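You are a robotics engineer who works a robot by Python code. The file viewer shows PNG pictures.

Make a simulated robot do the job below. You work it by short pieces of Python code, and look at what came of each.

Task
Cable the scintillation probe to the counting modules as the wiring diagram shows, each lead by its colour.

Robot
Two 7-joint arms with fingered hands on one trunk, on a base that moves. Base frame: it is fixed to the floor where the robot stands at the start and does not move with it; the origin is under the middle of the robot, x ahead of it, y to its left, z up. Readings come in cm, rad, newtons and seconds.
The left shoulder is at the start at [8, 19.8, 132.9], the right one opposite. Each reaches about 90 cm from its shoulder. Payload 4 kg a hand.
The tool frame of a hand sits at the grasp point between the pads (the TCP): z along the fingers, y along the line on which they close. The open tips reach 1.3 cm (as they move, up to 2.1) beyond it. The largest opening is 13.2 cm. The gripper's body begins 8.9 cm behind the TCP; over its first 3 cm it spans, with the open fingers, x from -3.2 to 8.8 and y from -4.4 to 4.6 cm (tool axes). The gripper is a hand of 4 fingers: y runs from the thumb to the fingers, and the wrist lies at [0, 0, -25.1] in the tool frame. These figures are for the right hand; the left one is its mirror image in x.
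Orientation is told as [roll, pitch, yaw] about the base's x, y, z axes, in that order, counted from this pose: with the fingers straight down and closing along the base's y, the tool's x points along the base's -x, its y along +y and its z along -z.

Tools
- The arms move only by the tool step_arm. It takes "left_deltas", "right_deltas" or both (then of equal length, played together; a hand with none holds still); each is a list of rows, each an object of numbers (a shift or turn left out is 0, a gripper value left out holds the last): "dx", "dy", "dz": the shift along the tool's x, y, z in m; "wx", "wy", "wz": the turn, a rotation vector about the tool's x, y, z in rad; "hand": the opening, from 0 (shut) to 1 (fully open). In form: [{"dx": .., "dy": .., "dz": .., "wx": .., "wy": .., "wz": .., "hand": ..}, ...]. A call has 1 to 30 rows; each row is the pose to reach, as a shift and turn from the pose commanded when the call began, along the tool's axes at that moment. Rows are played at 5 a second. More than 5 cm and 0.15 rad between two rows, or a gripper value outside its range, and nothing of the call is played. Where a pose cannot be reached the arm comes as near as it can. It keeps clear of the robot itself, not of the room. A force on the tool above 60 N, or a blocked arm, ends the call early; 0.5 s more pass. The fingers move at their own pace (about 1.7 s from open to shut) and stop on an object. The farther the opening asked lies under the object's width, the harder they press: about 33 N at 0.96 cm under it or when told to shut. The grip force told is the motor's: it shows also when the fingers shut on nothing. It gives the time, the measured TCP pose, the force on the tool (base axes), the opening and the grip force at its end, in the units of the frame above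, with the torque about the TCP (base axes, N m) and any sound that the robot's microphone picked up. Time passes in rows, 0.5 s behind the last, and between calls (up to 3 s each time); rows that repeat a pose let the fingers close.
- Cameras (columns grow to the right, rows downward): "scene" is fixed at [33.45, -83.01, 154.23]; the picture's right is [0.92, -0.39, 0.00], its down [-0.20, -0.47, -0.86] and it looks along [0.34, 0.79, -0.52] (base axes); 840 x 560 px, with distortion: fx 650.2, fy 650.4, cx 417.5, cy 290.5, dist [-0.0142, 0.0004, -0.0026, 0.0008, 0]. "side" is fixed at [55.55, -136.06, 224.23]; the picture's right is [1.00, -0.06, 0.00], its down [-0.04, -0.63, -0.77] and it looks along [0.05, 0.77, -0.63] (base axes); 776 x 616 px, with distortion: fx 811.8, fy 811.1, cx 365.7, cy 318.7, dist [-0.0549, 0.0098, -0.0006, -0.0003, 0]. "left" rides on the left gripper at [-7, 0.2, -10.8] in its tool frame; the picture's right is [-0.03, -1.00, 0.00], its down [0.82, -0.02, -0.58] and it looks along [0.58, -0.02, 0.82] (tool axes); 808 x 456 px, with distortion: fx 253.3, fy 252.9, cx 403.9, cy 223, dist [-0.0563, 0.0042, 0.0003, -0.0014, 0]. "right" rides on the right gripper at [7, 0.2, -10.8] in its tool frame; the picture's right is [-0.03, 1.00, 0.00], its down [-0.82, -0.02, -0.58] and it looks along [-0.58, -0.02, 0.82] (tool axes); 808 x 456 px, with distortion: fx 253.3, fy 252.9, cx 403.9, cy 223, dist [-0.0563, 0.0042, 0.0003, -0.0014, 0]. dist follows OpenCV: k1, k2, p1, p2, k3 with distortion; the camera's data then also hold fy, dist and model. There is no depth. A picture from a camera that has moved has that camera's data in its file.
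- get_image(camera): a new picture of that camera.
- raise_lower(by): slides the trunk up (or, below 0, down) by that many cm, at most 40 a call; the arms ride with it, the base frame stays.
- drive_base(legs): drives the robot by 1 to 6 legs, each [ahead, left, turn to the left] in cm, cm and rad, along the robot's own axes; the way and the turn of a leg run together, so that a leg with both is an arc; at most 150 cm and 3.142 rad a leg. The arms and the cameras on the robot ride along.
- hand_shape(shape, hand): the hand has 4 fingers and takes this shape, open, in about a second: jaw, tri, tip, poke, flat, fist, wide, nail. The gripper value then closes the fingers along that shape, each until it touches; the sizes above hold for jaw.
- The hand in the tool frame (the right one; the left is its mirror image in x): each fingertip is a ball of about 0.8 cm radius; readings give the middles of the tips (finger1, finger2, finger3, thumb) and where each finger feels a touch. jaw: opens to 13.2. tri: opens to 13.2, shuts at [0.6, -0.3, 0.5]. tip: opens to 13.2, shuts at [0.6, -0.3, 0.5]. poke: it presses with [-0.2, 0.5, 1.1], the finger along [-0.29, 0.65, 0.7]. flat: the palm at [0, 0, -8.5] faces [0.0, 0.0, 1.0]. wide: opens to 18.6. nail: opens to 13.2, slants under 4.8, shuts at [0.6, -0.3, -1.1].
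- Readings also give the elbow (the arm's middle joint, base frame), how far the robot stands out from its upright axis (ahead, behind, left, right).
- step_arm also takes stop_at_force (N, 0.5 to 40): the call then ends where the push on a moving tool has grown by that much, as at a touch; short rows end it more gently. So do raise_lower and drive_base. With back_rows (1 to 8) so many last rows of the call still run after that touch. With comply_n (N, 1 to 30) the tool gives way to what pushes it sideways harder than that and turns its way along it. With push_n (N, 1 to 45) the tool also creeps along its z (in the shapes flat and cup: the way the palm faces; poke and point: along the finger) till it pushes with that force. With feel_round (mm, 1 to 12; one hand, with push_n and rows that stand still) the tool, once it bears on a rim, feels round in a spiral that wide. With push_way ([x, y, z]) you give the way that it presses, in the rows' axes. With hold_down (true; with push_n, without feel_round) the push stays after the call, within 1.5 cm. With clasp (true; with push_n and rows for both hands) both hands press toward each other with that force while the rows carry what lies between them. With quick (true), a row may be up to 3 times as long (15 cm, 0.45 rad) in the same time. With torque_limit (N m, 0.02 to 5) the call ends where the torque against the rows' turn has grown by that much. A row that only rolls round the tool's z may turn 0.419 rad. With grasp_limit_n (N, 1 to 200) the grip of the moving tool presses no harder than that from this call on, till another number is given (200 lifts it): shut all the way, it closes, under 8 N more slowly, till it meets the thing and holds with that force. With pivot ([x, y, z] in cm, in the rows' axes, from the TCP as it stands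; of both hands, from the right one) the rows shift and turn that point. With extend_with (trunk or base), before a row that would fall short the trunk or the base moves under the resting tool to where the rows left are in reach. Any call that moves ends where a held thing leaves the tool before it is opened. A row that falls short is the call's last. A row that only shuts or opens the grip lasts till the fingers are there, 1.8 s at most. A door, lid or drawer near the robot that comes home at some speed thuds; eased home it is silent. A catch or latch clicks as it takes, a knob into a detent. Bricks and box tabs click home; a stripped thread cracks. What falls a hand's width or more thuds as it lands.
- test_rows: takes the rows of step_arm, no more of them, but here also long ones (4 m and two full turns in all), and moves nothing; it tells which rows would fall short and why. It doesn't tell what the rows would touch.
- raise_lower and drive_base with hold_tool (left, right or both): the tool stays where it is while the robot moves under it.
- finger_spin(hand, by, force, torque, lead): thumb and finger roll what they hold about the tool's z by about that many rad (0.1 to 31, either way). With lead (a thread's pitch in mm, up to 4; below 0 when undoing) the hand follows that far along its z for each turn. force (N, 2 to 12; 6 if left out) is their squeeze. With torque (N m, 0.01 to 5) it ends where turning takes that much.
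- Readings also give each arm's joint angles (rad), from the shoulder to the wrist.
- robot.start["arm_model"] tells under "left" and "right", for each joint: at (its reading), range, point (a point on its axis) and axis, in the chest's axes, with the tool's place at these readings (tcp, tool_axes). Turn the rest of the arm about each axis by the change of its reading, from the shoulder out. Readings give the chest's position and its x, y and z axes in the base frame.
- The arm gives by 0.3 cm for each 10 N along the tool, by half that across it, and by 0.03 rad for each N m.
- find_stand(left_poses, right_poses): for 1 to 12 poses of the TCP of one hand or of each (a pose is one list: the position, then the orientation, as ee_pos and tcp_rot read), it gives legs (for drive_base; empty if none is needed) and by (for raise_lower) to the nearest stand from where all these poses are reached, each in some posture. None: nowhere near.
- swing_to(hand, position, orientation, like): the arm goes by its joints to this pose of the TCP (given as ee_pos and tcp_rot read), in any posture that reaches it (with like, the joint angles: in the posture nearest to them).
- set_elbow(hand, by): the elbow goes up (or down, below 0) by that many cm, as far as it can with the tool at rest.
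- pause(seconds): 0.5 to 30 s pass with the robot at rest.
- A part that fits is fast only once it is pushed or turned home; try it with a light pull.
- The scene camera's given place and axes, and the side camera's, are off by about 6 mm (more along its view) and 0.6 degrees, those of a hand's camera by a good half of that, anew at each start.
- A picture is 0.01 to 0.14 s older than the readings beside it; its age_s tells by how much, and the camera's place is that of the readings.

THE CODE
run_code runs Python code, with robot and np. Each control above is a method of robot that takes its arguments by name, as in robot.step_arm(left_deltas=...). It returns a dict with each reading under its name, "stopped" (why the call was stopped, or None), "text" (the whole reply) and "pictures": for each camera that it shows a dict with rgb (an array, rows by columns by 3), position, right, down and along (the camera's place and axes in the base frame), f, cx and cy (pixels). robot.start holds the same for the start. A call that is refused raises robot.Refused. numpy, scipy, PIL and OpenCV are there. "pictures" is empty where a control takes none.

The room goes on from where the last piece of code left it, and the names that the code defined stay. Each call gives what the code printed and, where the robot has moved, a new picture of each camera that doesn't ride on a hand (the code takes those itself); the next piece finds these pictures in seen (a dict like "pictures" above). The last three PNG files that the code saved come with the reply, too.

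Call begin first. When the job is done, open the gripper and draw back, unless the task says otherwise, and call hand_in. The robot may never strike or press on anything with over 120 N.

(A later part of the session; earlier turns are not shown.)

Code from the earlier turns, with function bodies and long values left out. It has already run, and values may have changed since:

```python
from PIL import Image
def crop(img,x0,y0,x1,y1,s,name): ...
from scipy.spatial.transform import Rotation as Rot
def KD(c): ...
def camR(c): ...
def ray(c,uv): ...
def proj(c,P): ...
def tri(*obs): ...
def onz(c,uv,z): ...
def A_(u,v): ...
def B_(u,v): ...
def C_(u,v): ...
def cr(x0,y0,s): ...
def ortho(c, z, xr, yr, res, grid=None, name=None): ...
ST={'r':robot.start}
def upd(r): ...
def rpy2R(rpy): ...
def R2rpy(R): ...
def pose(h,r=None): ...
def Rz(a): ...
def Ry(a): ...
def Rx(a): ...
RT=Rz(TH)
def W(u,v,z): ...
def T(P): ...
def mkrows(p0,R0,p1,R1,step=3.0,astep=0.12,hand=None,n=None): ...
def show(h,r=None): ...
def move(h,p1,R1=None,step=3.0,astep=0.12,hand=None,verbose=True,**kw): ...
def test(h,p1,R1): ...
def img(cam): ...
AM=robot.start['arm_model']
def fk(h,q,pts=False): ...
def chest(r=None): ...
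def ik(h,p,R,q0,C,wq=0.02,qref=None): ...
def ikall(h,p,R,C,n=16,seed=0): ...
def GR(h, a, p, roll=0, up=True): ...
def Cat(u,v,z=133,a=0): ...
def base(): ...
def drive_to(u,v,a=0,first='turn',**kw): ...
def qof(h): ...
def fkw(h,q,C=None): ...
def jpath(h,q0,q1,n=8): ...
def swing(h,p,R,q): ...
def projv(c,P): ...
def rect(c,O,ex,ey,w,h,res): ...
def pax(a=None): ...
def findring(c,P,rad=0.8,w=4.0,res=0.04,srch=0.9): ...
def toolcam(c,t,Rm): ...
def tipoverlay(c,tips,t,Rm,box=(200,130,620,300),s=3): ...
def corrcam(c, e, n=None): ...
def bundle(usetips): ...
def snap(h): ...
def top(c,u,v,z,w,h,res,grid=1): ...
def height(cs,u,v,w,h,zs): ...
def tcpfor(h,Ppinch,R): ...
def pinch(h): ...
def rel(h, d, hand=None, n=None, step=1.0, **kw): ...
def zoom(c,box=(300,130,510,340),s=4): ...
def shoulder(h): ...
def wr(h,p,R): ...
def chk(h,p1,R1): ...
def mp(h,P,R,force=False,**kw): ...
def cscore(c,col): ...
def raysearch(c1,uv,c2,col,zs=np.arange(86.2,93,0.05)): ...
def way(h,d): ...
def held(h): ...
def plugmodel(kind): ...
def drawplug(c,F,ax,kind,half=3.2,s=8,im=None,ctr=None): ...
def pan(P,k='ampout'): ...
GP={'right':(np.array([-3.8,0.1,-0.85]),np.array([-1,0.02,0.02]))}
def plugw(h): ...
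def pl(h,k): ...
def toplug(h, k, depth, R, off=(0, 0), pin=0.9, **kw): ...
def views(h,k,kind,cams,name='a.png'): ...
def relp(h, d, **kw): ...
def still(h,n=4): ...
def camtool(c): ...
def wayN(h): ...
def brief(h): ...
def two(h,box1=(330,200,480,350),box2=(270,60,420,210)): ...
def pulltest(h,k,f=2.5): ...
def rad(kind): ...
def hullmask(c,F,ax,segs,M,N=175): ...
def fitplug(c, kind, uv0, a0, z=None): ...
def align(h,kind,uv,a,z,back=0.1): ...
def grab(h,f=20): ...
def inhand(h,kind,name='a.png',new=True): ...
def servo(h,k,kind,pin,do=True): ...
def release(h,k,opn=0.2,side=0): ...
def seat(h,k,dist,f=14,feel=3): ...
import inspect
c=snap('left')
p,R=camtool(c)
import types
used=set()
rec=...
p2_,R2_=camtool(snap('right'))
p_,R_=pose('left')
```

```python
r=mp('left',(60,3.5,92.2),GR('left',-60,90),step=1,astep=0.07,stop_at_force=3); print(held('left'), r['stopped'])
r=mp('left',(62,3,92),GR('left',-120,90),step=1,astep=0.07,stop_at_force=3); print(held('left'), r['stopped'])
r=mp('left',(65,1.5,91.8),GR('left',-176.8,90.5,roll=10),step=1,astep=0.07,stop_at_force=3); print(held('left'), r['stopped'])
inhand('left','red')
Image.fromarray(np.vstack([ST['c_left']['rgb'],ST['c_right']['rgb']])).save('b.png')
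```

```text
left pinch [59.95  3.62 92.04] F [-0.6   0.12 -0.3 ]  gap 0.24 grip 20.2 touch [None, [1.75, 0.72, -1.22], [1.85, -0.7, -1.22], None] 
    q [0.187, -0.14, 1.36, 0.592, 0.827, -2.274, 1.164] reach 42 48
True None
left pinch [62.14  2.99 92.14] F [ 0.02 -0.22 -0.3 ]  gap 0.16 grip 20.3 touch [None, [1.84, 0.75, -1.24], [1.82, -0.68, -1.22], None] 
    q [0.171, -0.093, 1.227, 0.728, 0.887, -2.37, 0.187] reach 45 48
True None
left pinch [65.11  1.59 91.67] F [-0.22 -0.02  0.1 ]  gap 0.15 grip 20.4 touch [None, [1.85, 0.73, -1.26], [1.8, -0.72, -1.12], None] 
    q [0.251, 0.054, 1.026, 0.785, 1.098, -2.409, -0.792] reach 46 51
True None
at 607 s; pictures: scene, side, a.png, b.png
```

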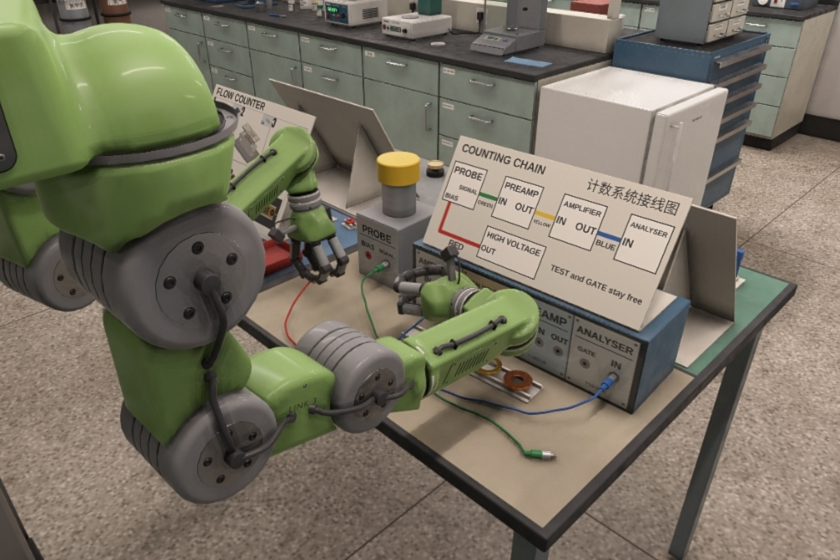

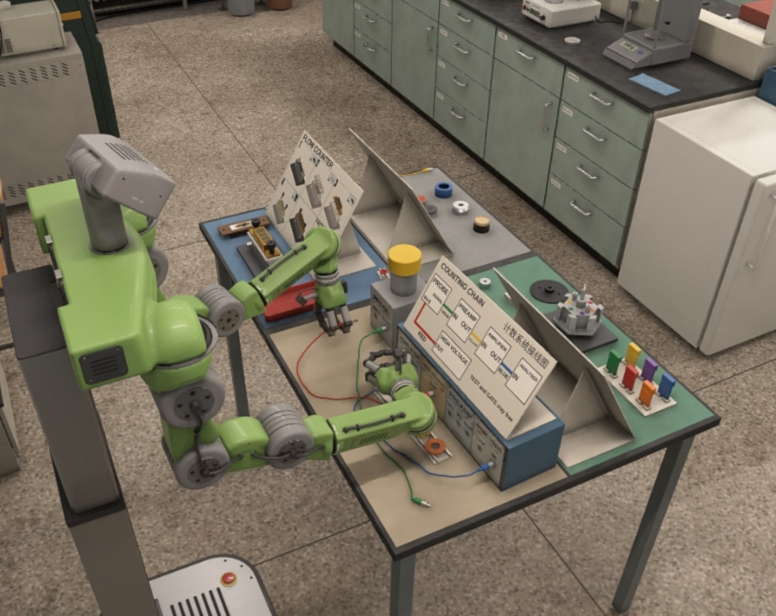

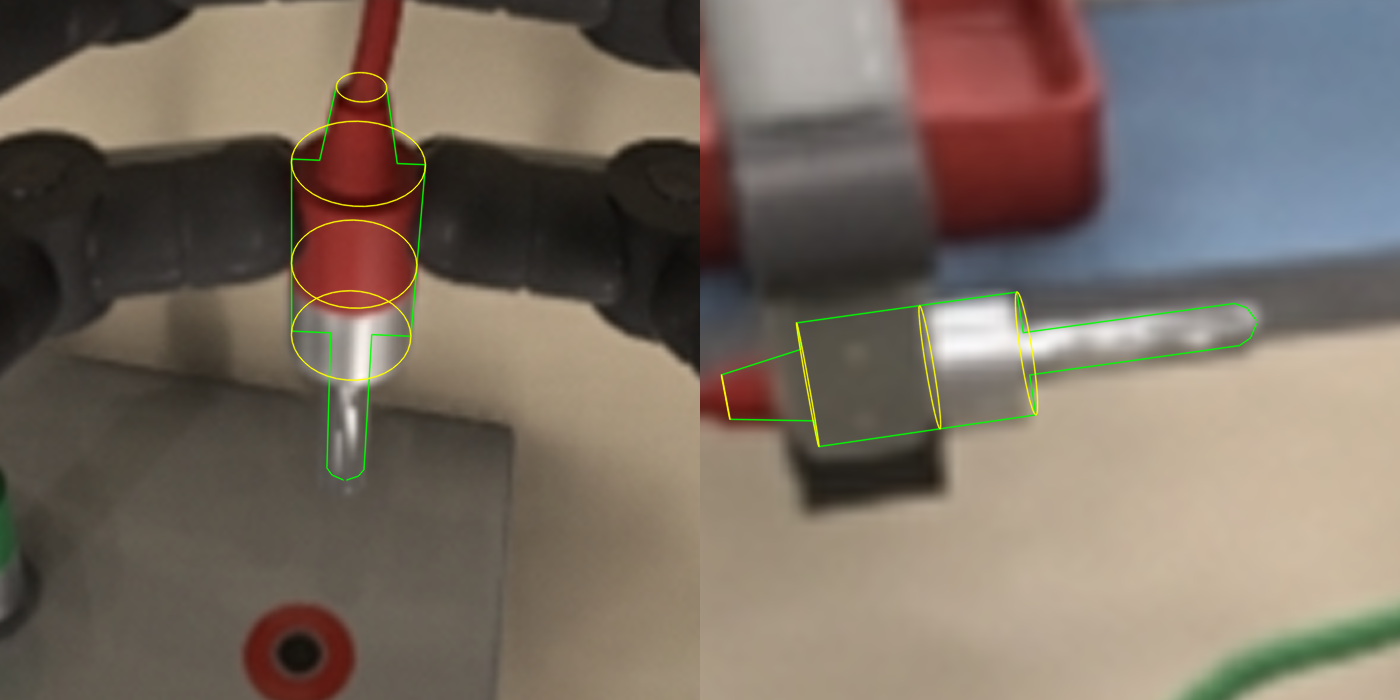

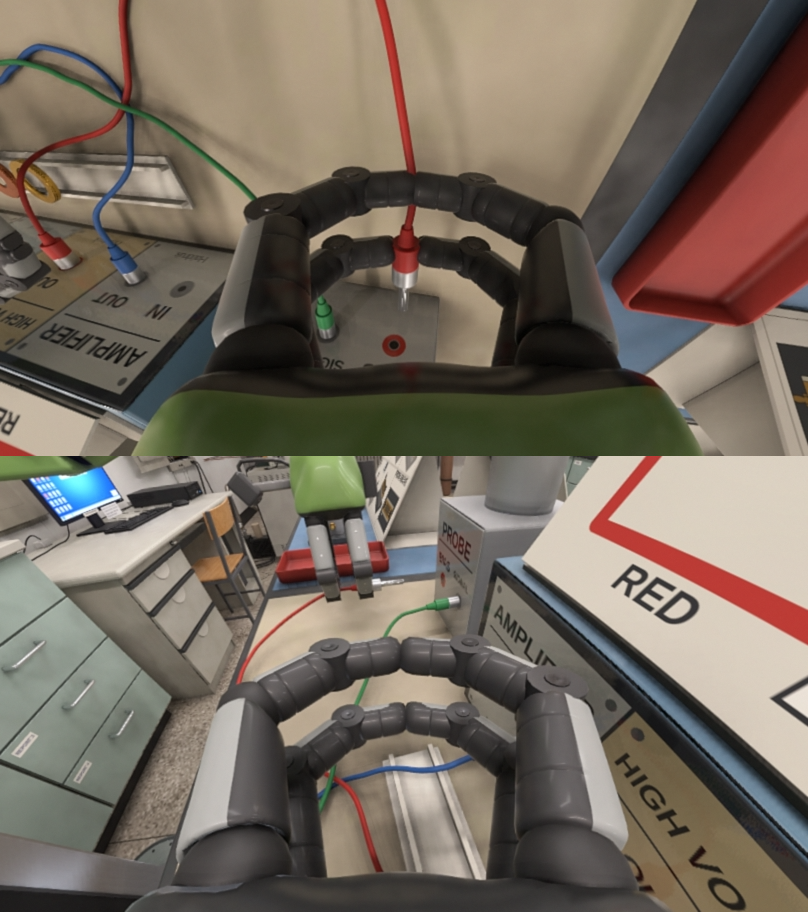

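```python
GP['left']=(np.array([3.92,-0.03,-1.14]),np.array([1.,0.005,-0.005]))
toplug('left','bias',-4.2,GR('left',183.2,90.3,roll=10),pin=3.0,step=0.8,stop_at_force=3)
e_=servo('left','bias','red',3.0,do=False)
inhand('left','red')
Image.fromarray(np.vstack([ST['c_left']['rgb'],ST['c_right']['rgb']])).save('b.png')
```

```text
left pinch [68.71  0.88 91.49] F [ 0.37  0.39 -0.3 ]  gap 0.15 grip 20.0 touch [None, [1.75, 0.67, -1.16], [1.74, -0.68, -1.23], None] 
   face rel. socket (depth,left,dz): [-4.29 -0.17  0.01] yaw -0.5 pitch 0.7
ring score 41 r 0.90 ring-SK [ 0.    0.29 -0.03] ring - tip (depth,left,up) [1.23 0.13 0.02]
at 608 s; pictures: scene, side, a.png, b.png
```

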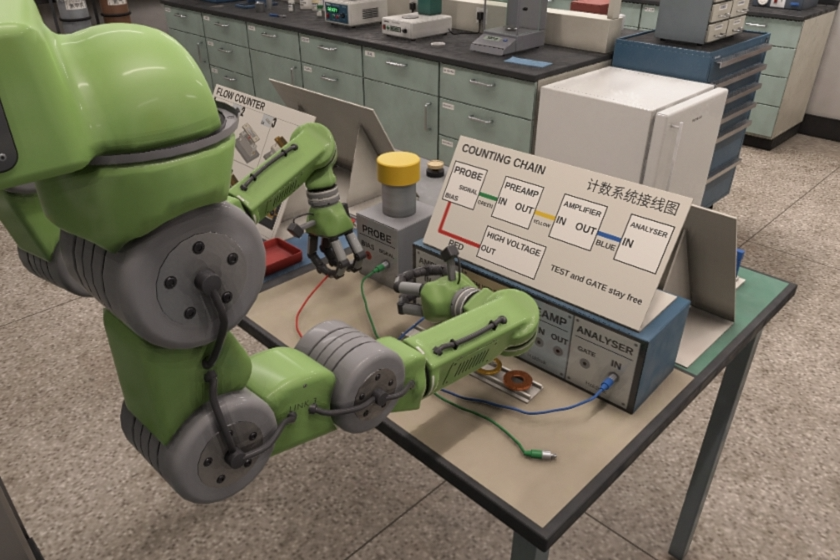

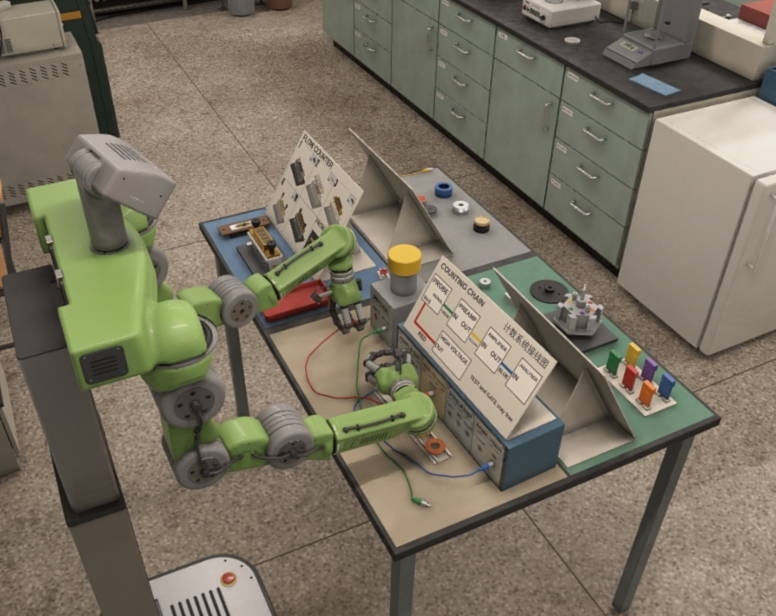

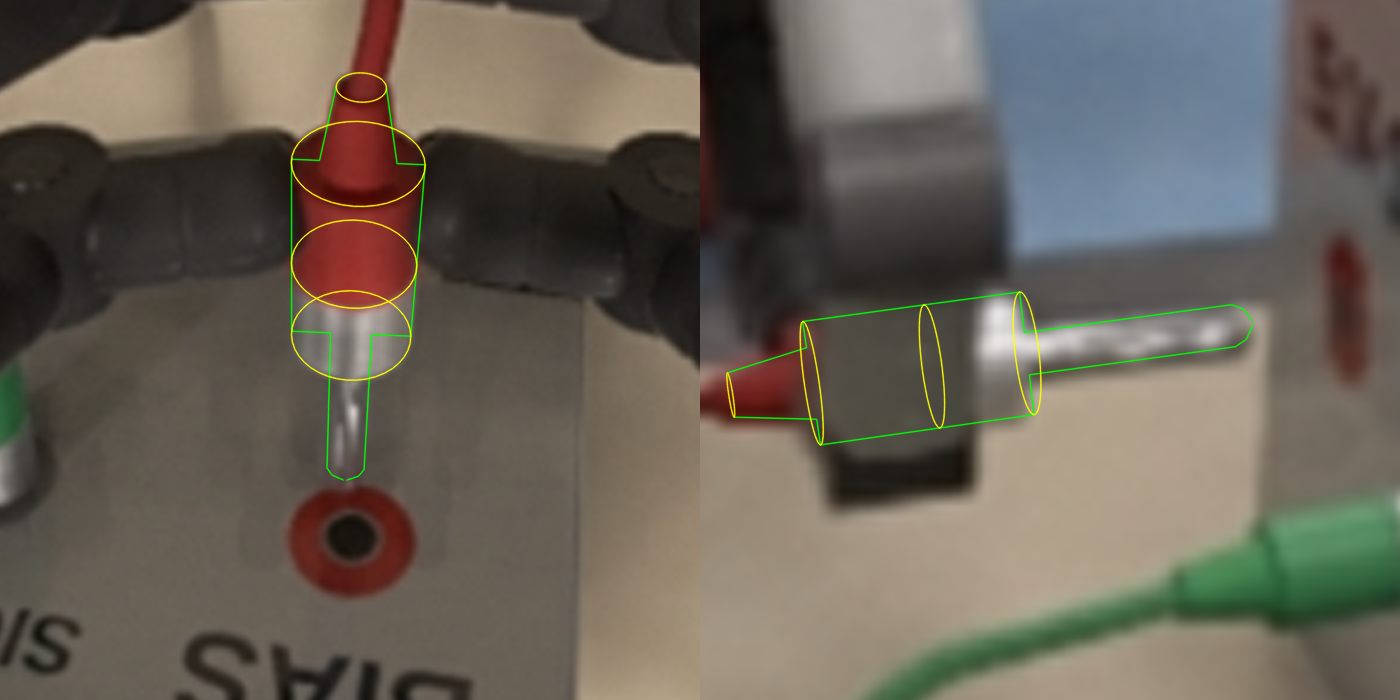

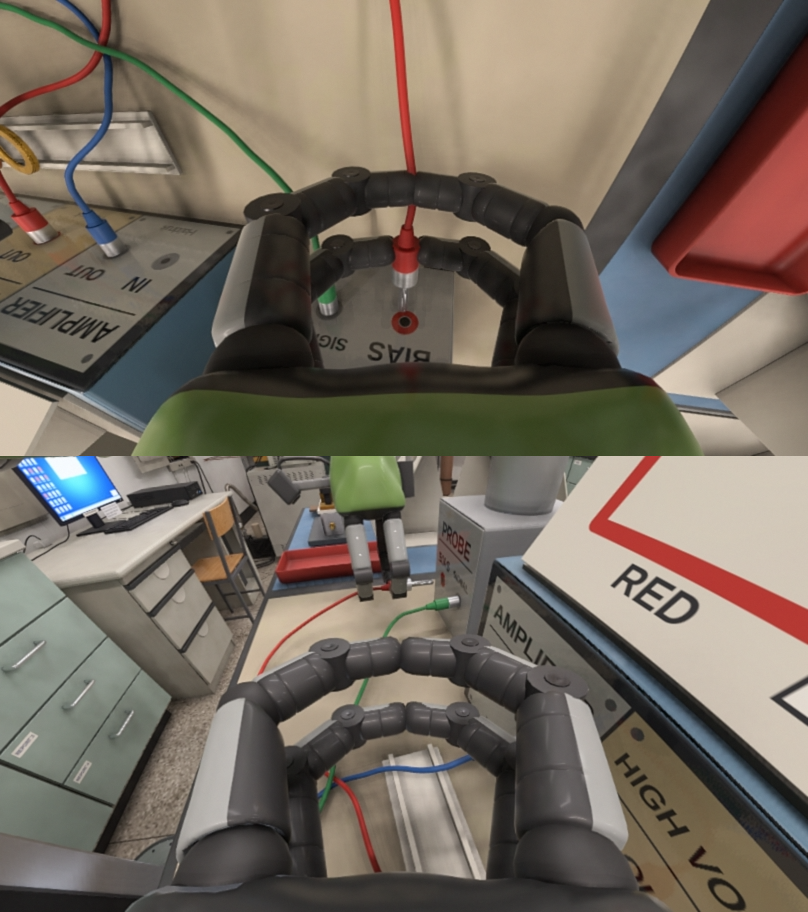

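```python
relp('left',[0.7,0.12,0.02],n=3); brief('left'); pl('left','bias')
r=relp('left',[3.0,0,0],step=0.2,stop_at_force=5); brief('left'); pl('left','bias'); print(r['stopped'])
inhand('left','red')
```

```text
left pinch [69.33  1.14 91.35] F [-1.   -0.36 -0.5 ]  gap 0.15 grip 19.9 touch [None, [1.87, 0.74, -1.17], [1.79, -0.66, -1.18], None] 
   face rel. socket (depth,left,dz): [-3.66  0.05 -0.13] yaw -0.5 pitch 0.8
left pinch [71.84  1.35 91.37] F [-0.84  0.33 -0.3 ]  gap 0.15 grip 20.4 touch [None, [1.78, 0.68, -1.25], [1.83, -0.68, -1.25], None] STOP
   >> ["stopped in row 16 (left hand): the force on the tool changed by as much as was asked; the commanded pose now lies on the row's line, as far along as the tool got"]
   face rel. socket (depth,left,dz): [-1.14  0.13 -0.11] yaw -0.3 pitch 0.8
stopped in row 16 (left hand): the force on the tool changed by as much as was asked; the commanded pose now lies on the row's line, as far along as the tool got
at 613 s; pictures: scene, side, a.png
```

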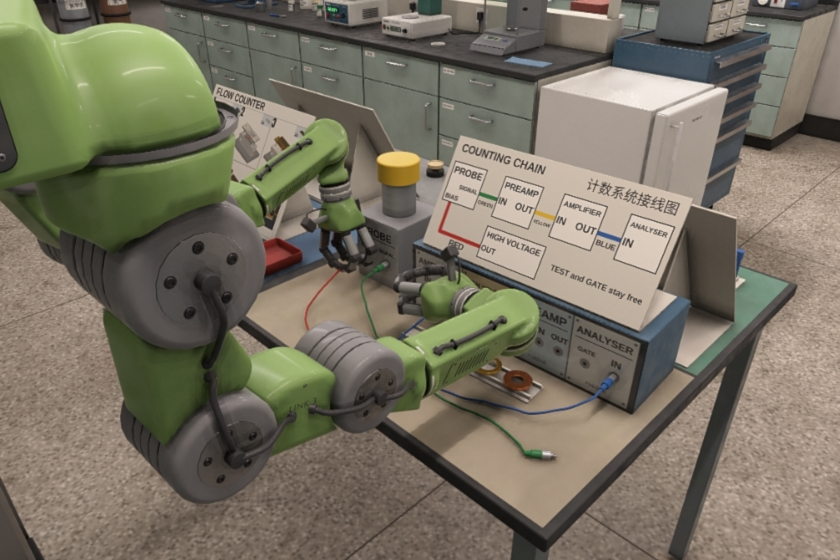

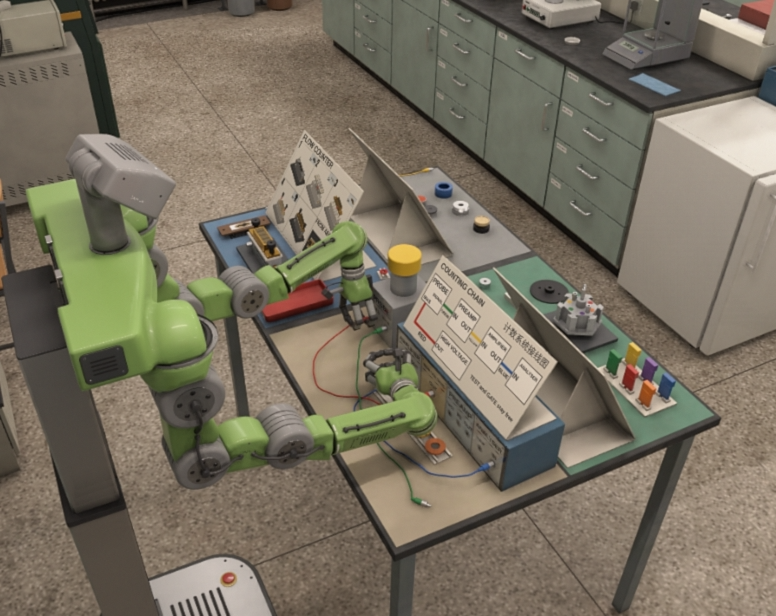

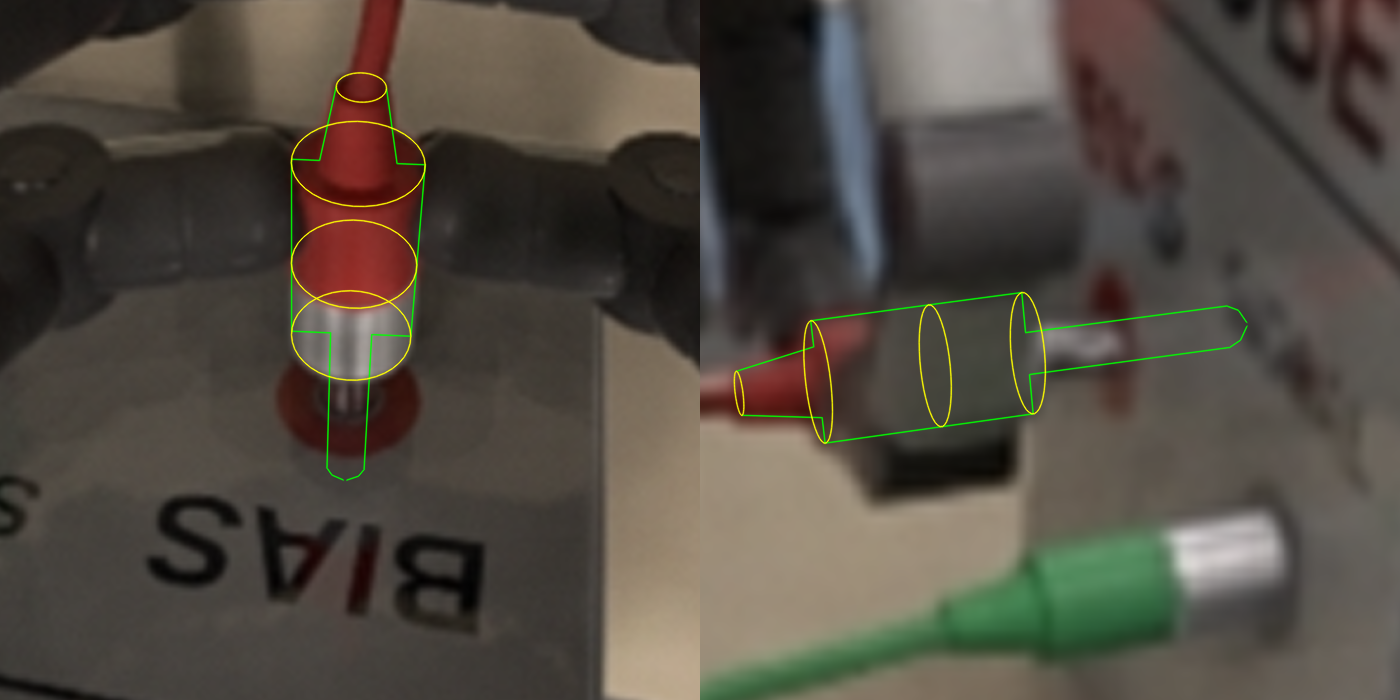

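```python
r=relp('left',[0.9,0,0.03],step=0.15,stop_at_force=6); brief('left'); pl('left','bias')
r=upd(robot.step_arm(left_deltas=[{}]*10,push_n=14,feel_round=1.5,push_way=wayN('left'))); brief('left'); pl('left','bias')
inhand('left','red')
```

```text
left pinch [71.8   1.2  91.53] F [-1.74 -0.07 -1.2 ]  gap 0.13 grip 20.0 touch [None, [1.81, 0.71, -1.14], [1.79, -0.66, -1.18], None] STOP
   >> ["stopped in row 4 (left hand): the force on the tool changed by as much as was asked; the commanded pose now lies on the row's line, as far along as the tool got"]
   face rel. socket (depth,left,dz): [-1.19 -0.01  0.05] yaw -0.3 pitch 0.8
left pinch [71.91  1.29 91.37] F [-4.7  -0.21  0.5 ] mean [-3.78 -0.4   0.52] gap 0.1 grip 20.3 touch [None, [1.78, 0.69, -1.22], [1.8, -0.7, -1.25], None] 
   >> ['the left tool went since the first touch: [0.01, 0.06, 0.02]']
   face rel. socket (depth,left,dz): [-1.07  0.06 -0.11] yaw -0.5 pitch 0.8
at 631 s; pictures: scene, side, a.png
```

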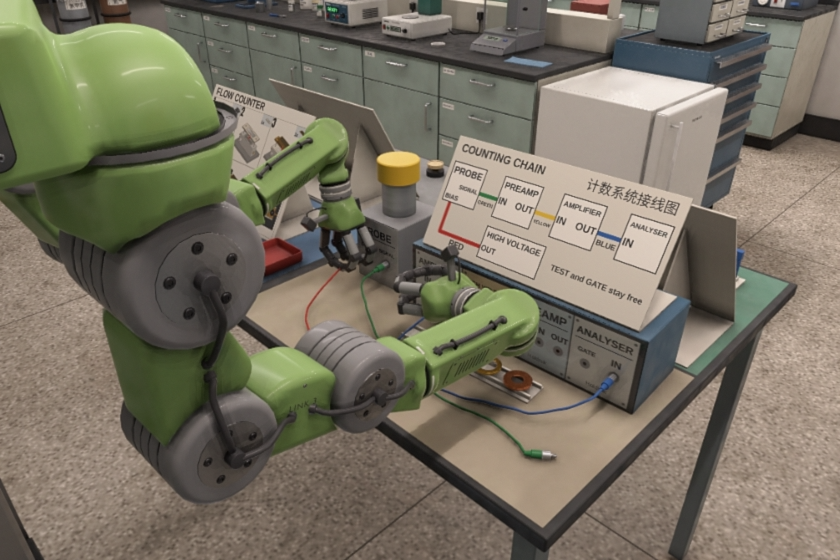

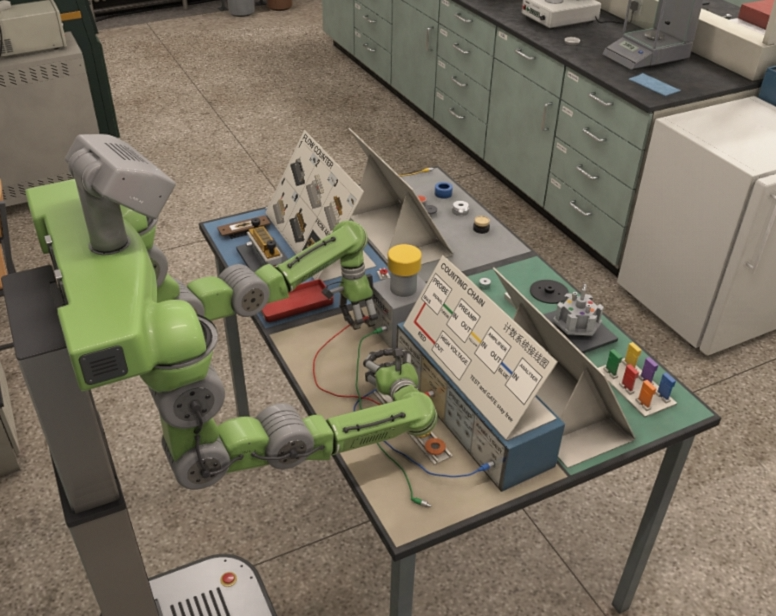

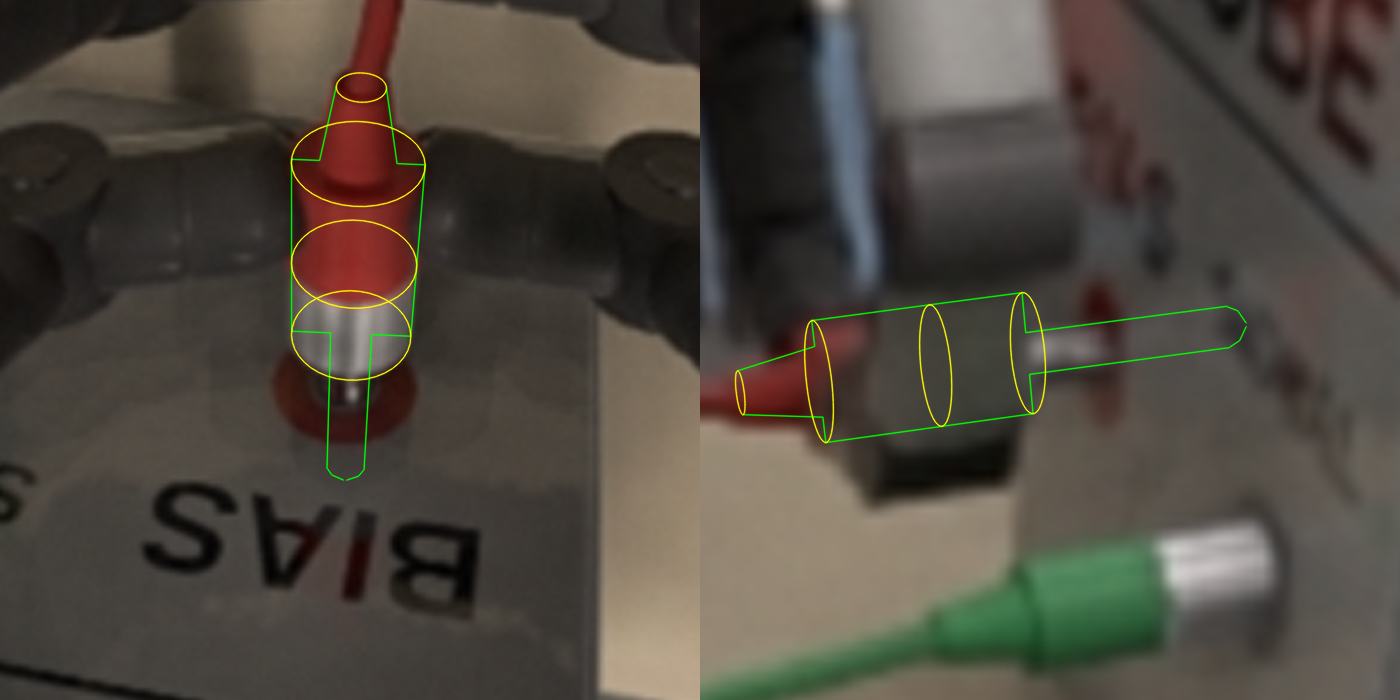

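```python
r=upd(robot.pause(seconds=1.0)); print(r['text'][:900])
p_,R_=pose('left'); F_=np.array(r['left_contact_force']); M_=np.array(r['left_wrist_torque'])
print('F tool',R_.T@F_,'M tool',R_.T@M_)
cl=snap('left'); cr=snap('right')
Image.fromarray(np.vstack([cl['rgb'],cr['rgb']])).save('a.png')
Image.fromarray(np.hstack([zoom(cl,(365,215,445,315),8),zoom(cr,(380,60,480,160),8)])).save('b.png')
```

```text
time: 632.4
left_ee_pos: [64.97, 26.41, 90.28]
left_tcp_rot: [0.174, 0.006, -2.717]
left_contact_force: [-2.5, -2.0, -0.1]
left_mean force: [-2.59, -1.84, -0.15]
left_wrist_torque: [0.0, -0.05, -0.06]
left_finger_gap: 0.1
left_grasp_force: 19.6
left_shape: nail
left_fingertips: [[-1.79, 0.22, -1.2], [1.78, 1.21, -1.22], [1.8, -1.26, -0.99], [-1.86, -0.59, -1.15]]
left_touch: [-, [1.73, 0.64, -1.21], [1.86, -0.71, -1.21], -]
left_joint angles: [0.216, 0.431, 0.747, 0.581, 0.969, -2.224, -0.909]
left_elbow: [37.21, 13.26, 113.04]
right_ee_pos: [69.41, 5.64, 97.44]
right_tcp_rot: [0.019, 1.358, -1.35]
right_contact_force: [-0.4, -0.1, 0.5]
right_mean force: [0.0, 0.03, -0.12]
right_wrist_torque: [0.01, 0.02, -0.05]
right_finger_gap: 0.03
right_grasp_force: 5.4
right_shape: nail
right_fingertips: [[1.75, 0.38, -1.11], [-1.75, 0.48, -1.0], [-1.76, -0.63, -1.16], [1.91, -0.75, -1.09]]
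right_jo
F tool [-3.1   0.77  0.22] M tool [-0.02  0.03  0.07]
at 632 s; pictures: scene, side, a.png, b.png
```

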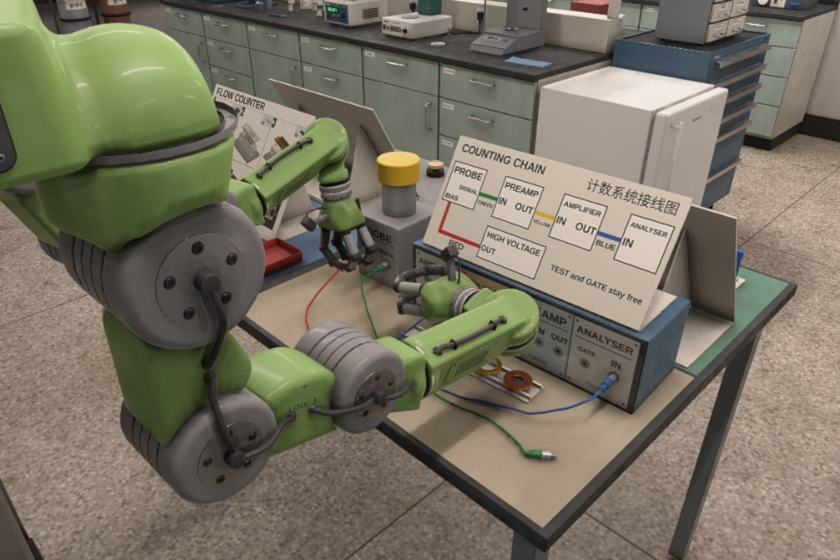

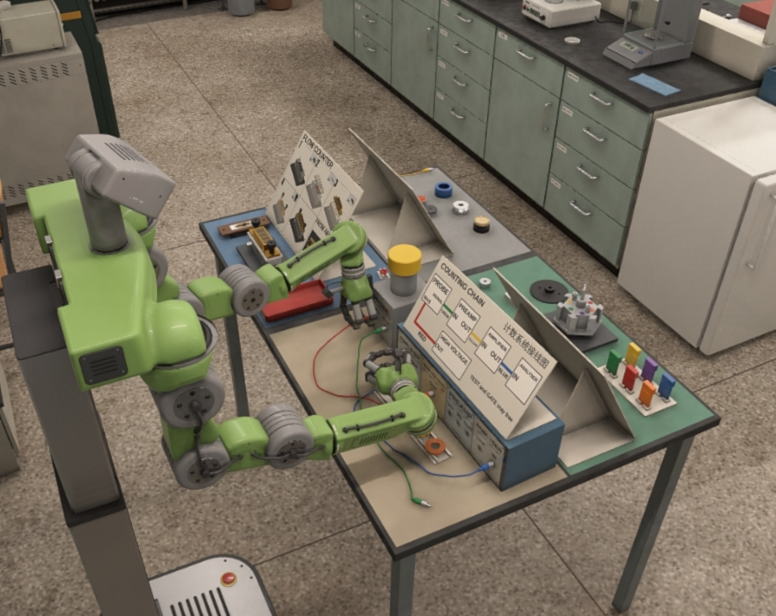

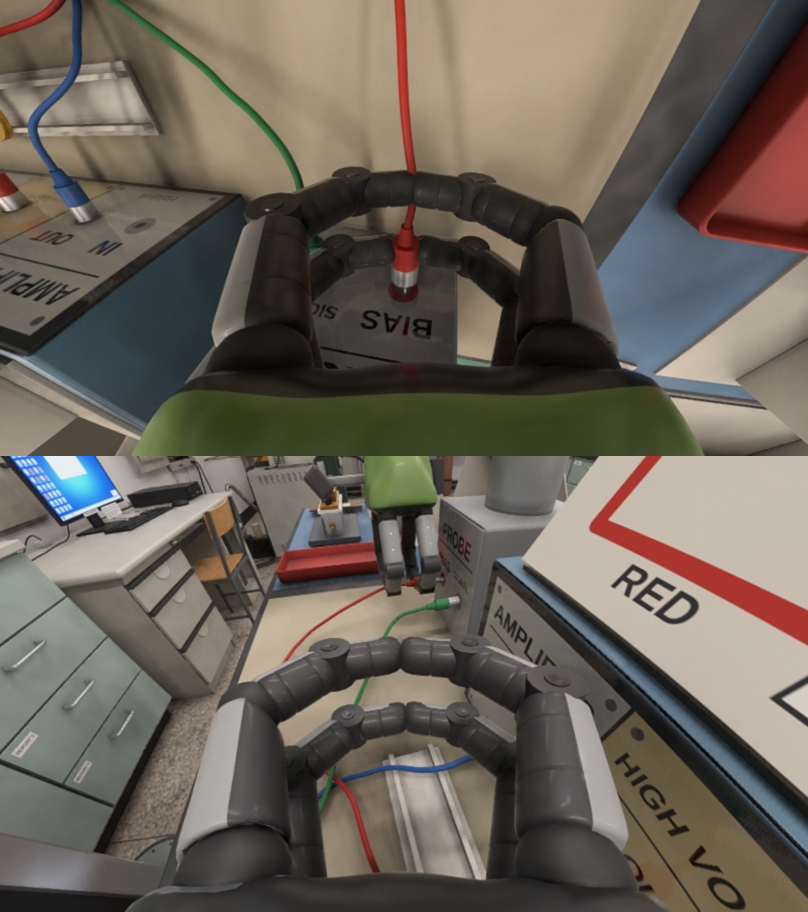

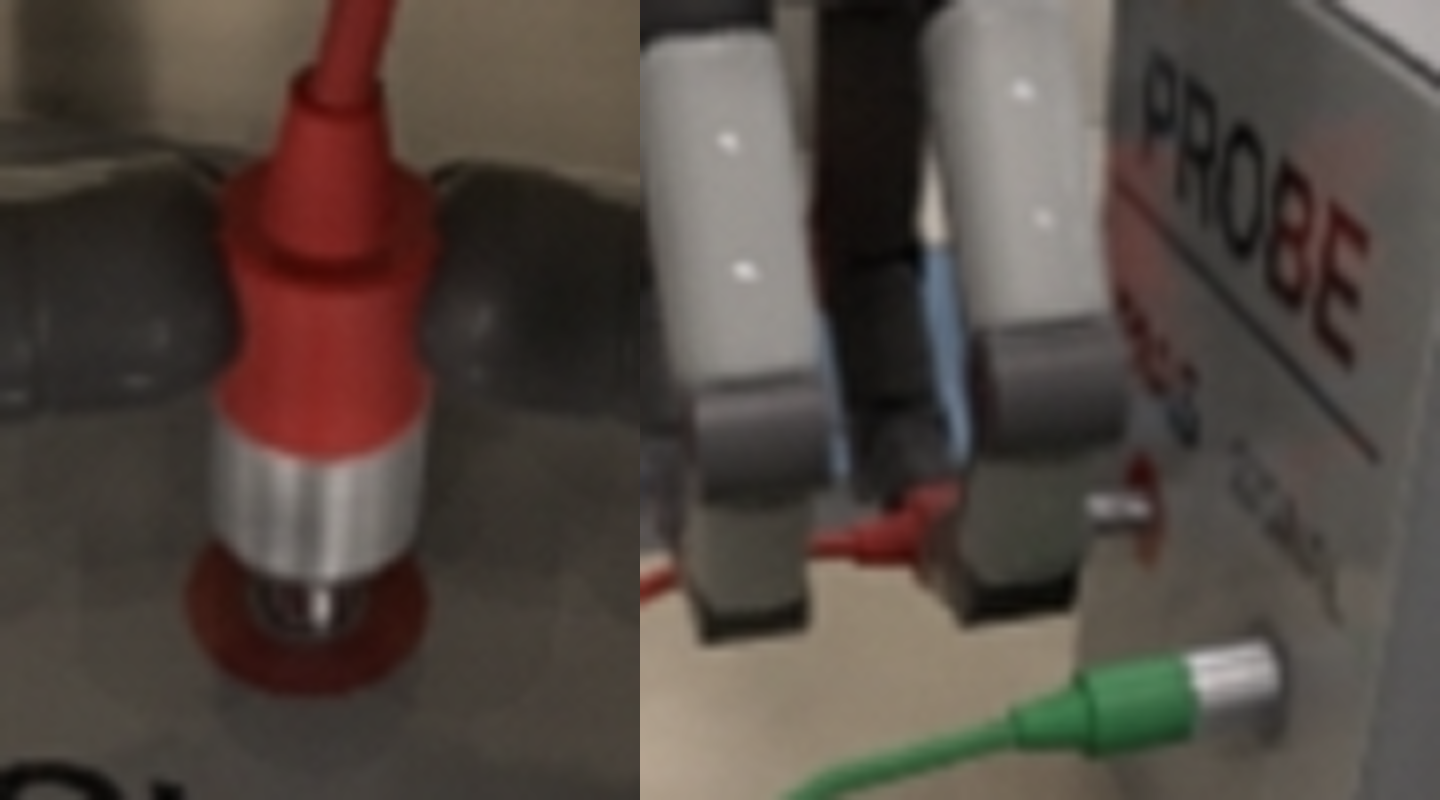

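```python
r=upd(robot.step_arm(left_deltas=[{}]*8,push_n=14,push_way=wayN('left'))); brief('left'); pl('left','bias')
p_,R_=pose('left'); F_=np.array(r['left_contact_force']); M_=np.array(r['left_wrist_torque'])
print('F tool',R_.T@F_,'M tool',R_.T@M_)
inhand('left','red')
```

```text
left pinch [72.34  1.27 91.49] F [-9.25 -1.98 -0.7 ] mean [-9.53 -1.31  0.92] gap 0.1 grip 20.2 touch [None, [1.88, 0.7, -1.24], [1.83, -0.78, -1.24], None] 
   face rel. socket (depth,left,dz): [-0.65  0.01  0.01] yaw -0.6 pitch 0.6
F tool [-9.34  1.38  0.91] M tool [0.01 0.07 0.06]
at 634 s; pictures: scene, side, a.png
```

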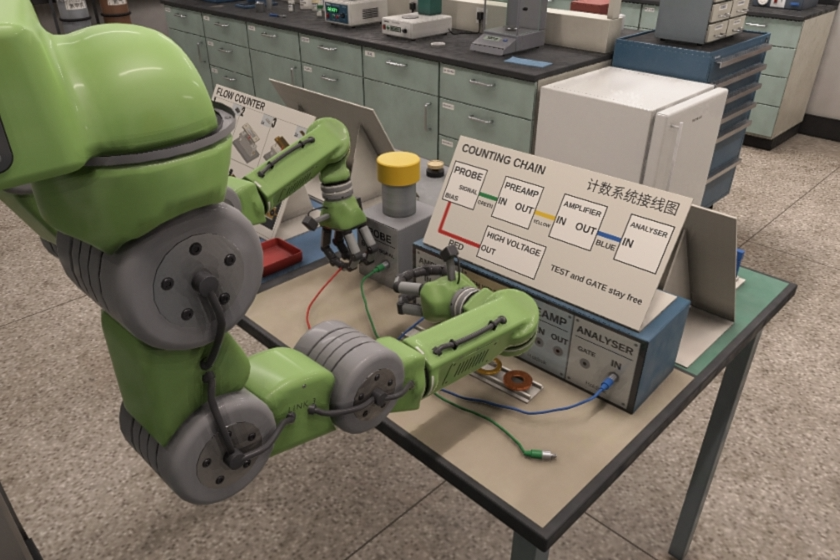

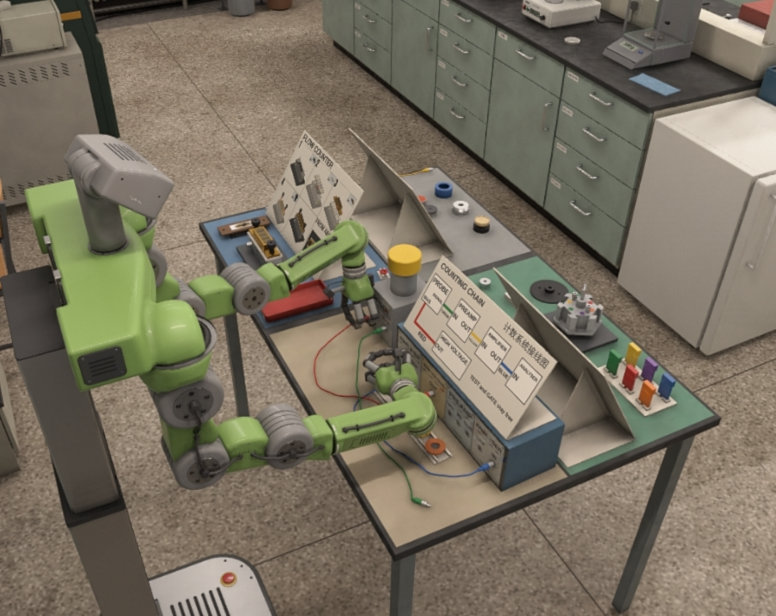

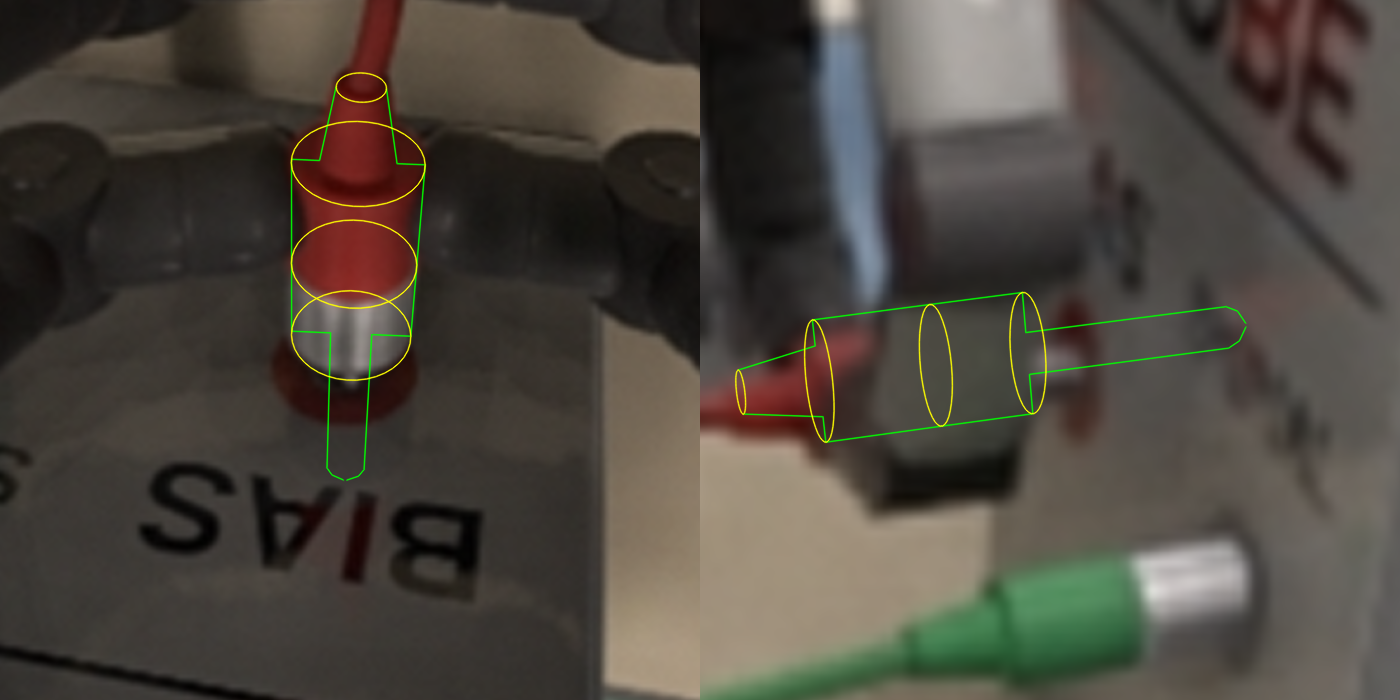

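```python
r=upd(robot.step_arm(left_deltas=[{}]*12,push_n=14,push_way=wayN('left'))); brief('left'); pl('left','bias')
p_,R_=pose('left'); F_=np.array(r['left_contact_force']); M_=np.array(r['left_wrist_torque'])
print('F tool',R_.T@F_,'M tool',R_.T@M_)
inhand('left','red')
```

```text
left pinch [73.07  1.52 91.33] F [-9.6  -2.05  1.6 ] mean [-9.51 -1.51  0.89] gap 0.1 grip 20.1 touch [None, [1.92, 0.83, -1.25], [1.8, -0.69, -1.17], None] 
   >> ['heard: snap']
   face rel. socket (depth,left,dz): [ 0.09  0.22 -0.15] yaw -0.6 pitch 0.8
F tool [-9.68  1.84 -1.38] M tool [0.02 0.16 0.04]
at 637 s; pictures: scene, side, a.png
```

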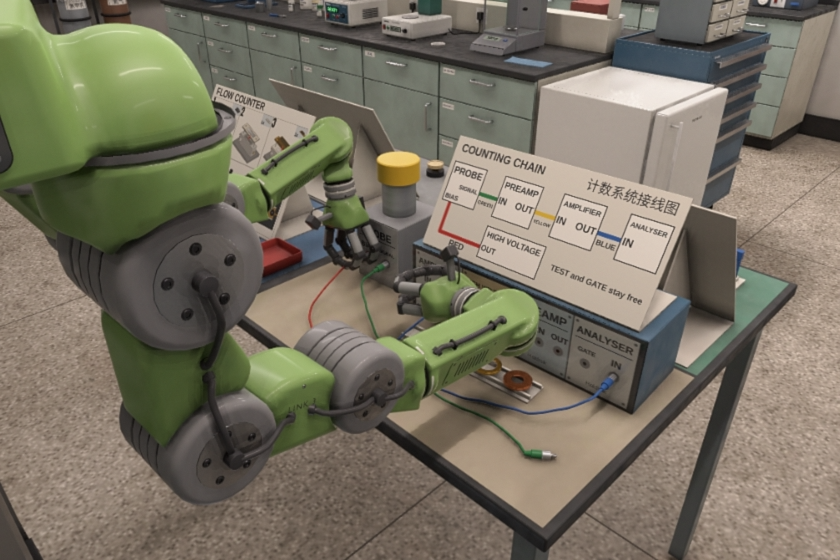

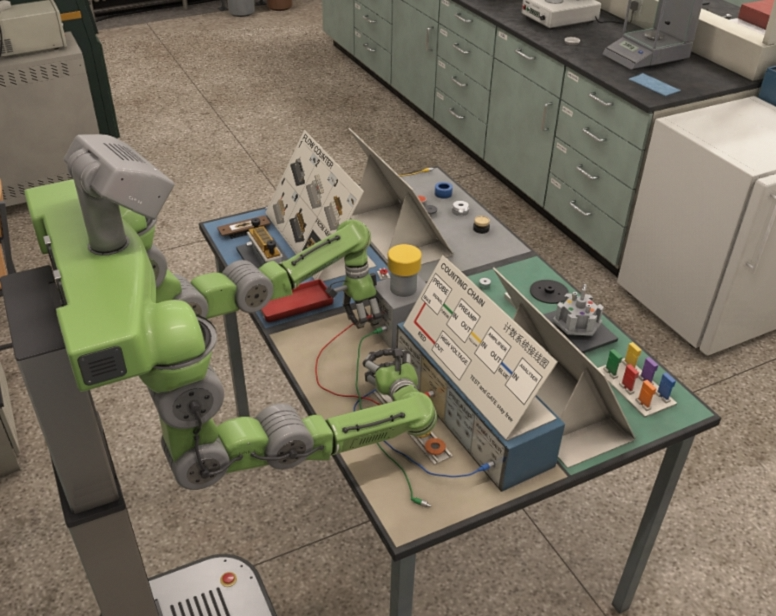

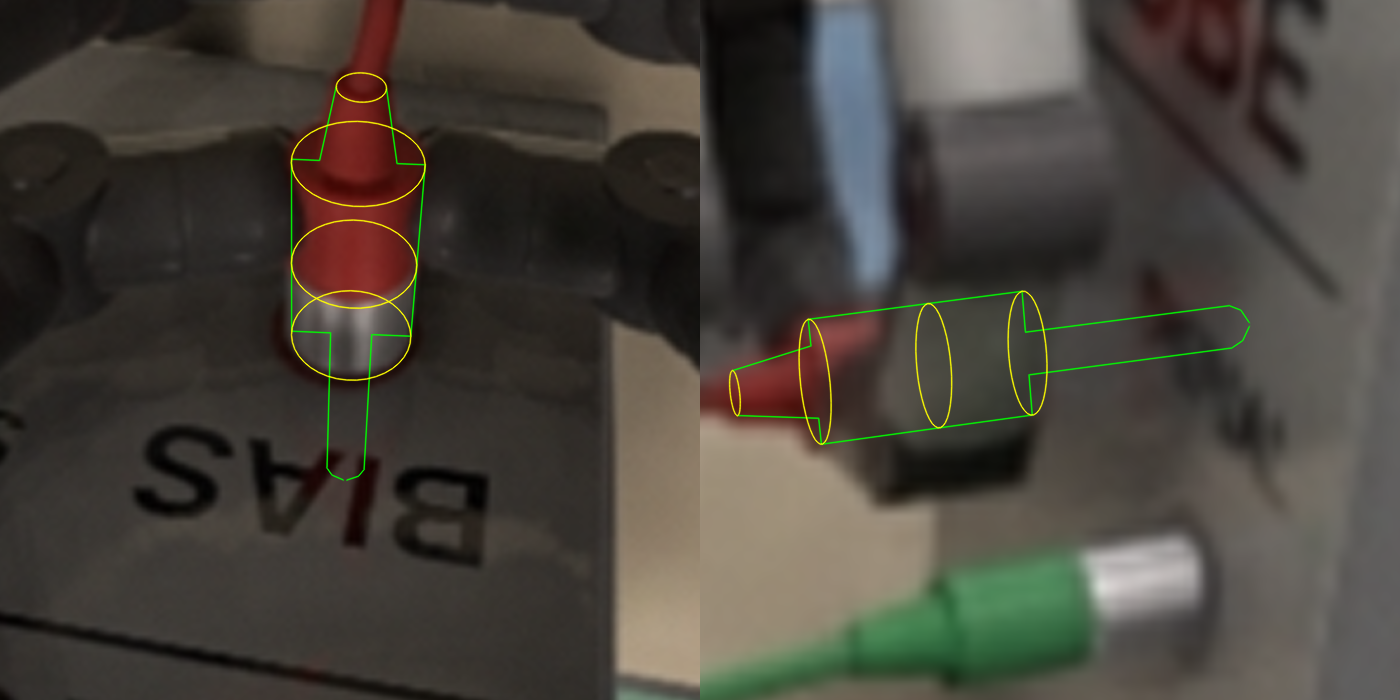

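```python
r=upd(robot.step_arm(left_deltas=[{}]*5,push_n=14,push_way=wayN('left'))); brief('left'); pl('left','bias')
release('left','bias',0.22)
```

```text
left pinch [72.99  1.36 91.44] F [-13.99  -1.74   1.7 ] mean [-11.75  -1.75   1.54] gap 0.1 grip 20.2 touch [None, [1.8, 0.79, -1.2], [1.77, -0.73, -1.24], None] 
   face rel. socket (depth,left,dz): [ 0.01  0.07 -0.04] yaw -0.6 pitch 0.8
left pinch [73.01  1.33 91.58] F [ 5.87  0.18 -0.8 ] mean [ 3.   -0.67 -0.89] gap 0.08 grip 19.7 touch [None, [1.78, 0.69, -1.2], [1.8, -0.74, -1.09], None] 
   face rel. socket (depth,left,dz): [0.02 0.05 0.09] yaw -0.4 pitch 0.7
left pinch [73.04  1.45 91.67] F [-3.19 -1.01 -0.3 ] mean [-2.21 -1.12 -0.36] gap 0.08 grip 19.3 touch [None, [1.83, 0.69, -1.21], [1.75, -0.7, -1.1], None] 
left pinch [73.09  1.41 91.69] F [-0.49  0.4   0.  ] mean [-1.23 -0.34  0.01] gap 2.98 grip 0.1 touch None 
left pinch [72.89  1.37 92.21] F [ 0.2   0.24 -0.4 ]  gap 2.98 grip 0.1 touch None 
left pinch [71.95  1.46 94.65] F [ 0.45  0.04 -1.2 ]  gap 2.98 grip 0.0 touch None 
left pinch [68.07  1.24 96.79] F [-0.09  0.04  0.3 ]  gap 2.98 grip 0.1 touch None
at 647 s; pictures: scene, side, b.png
```

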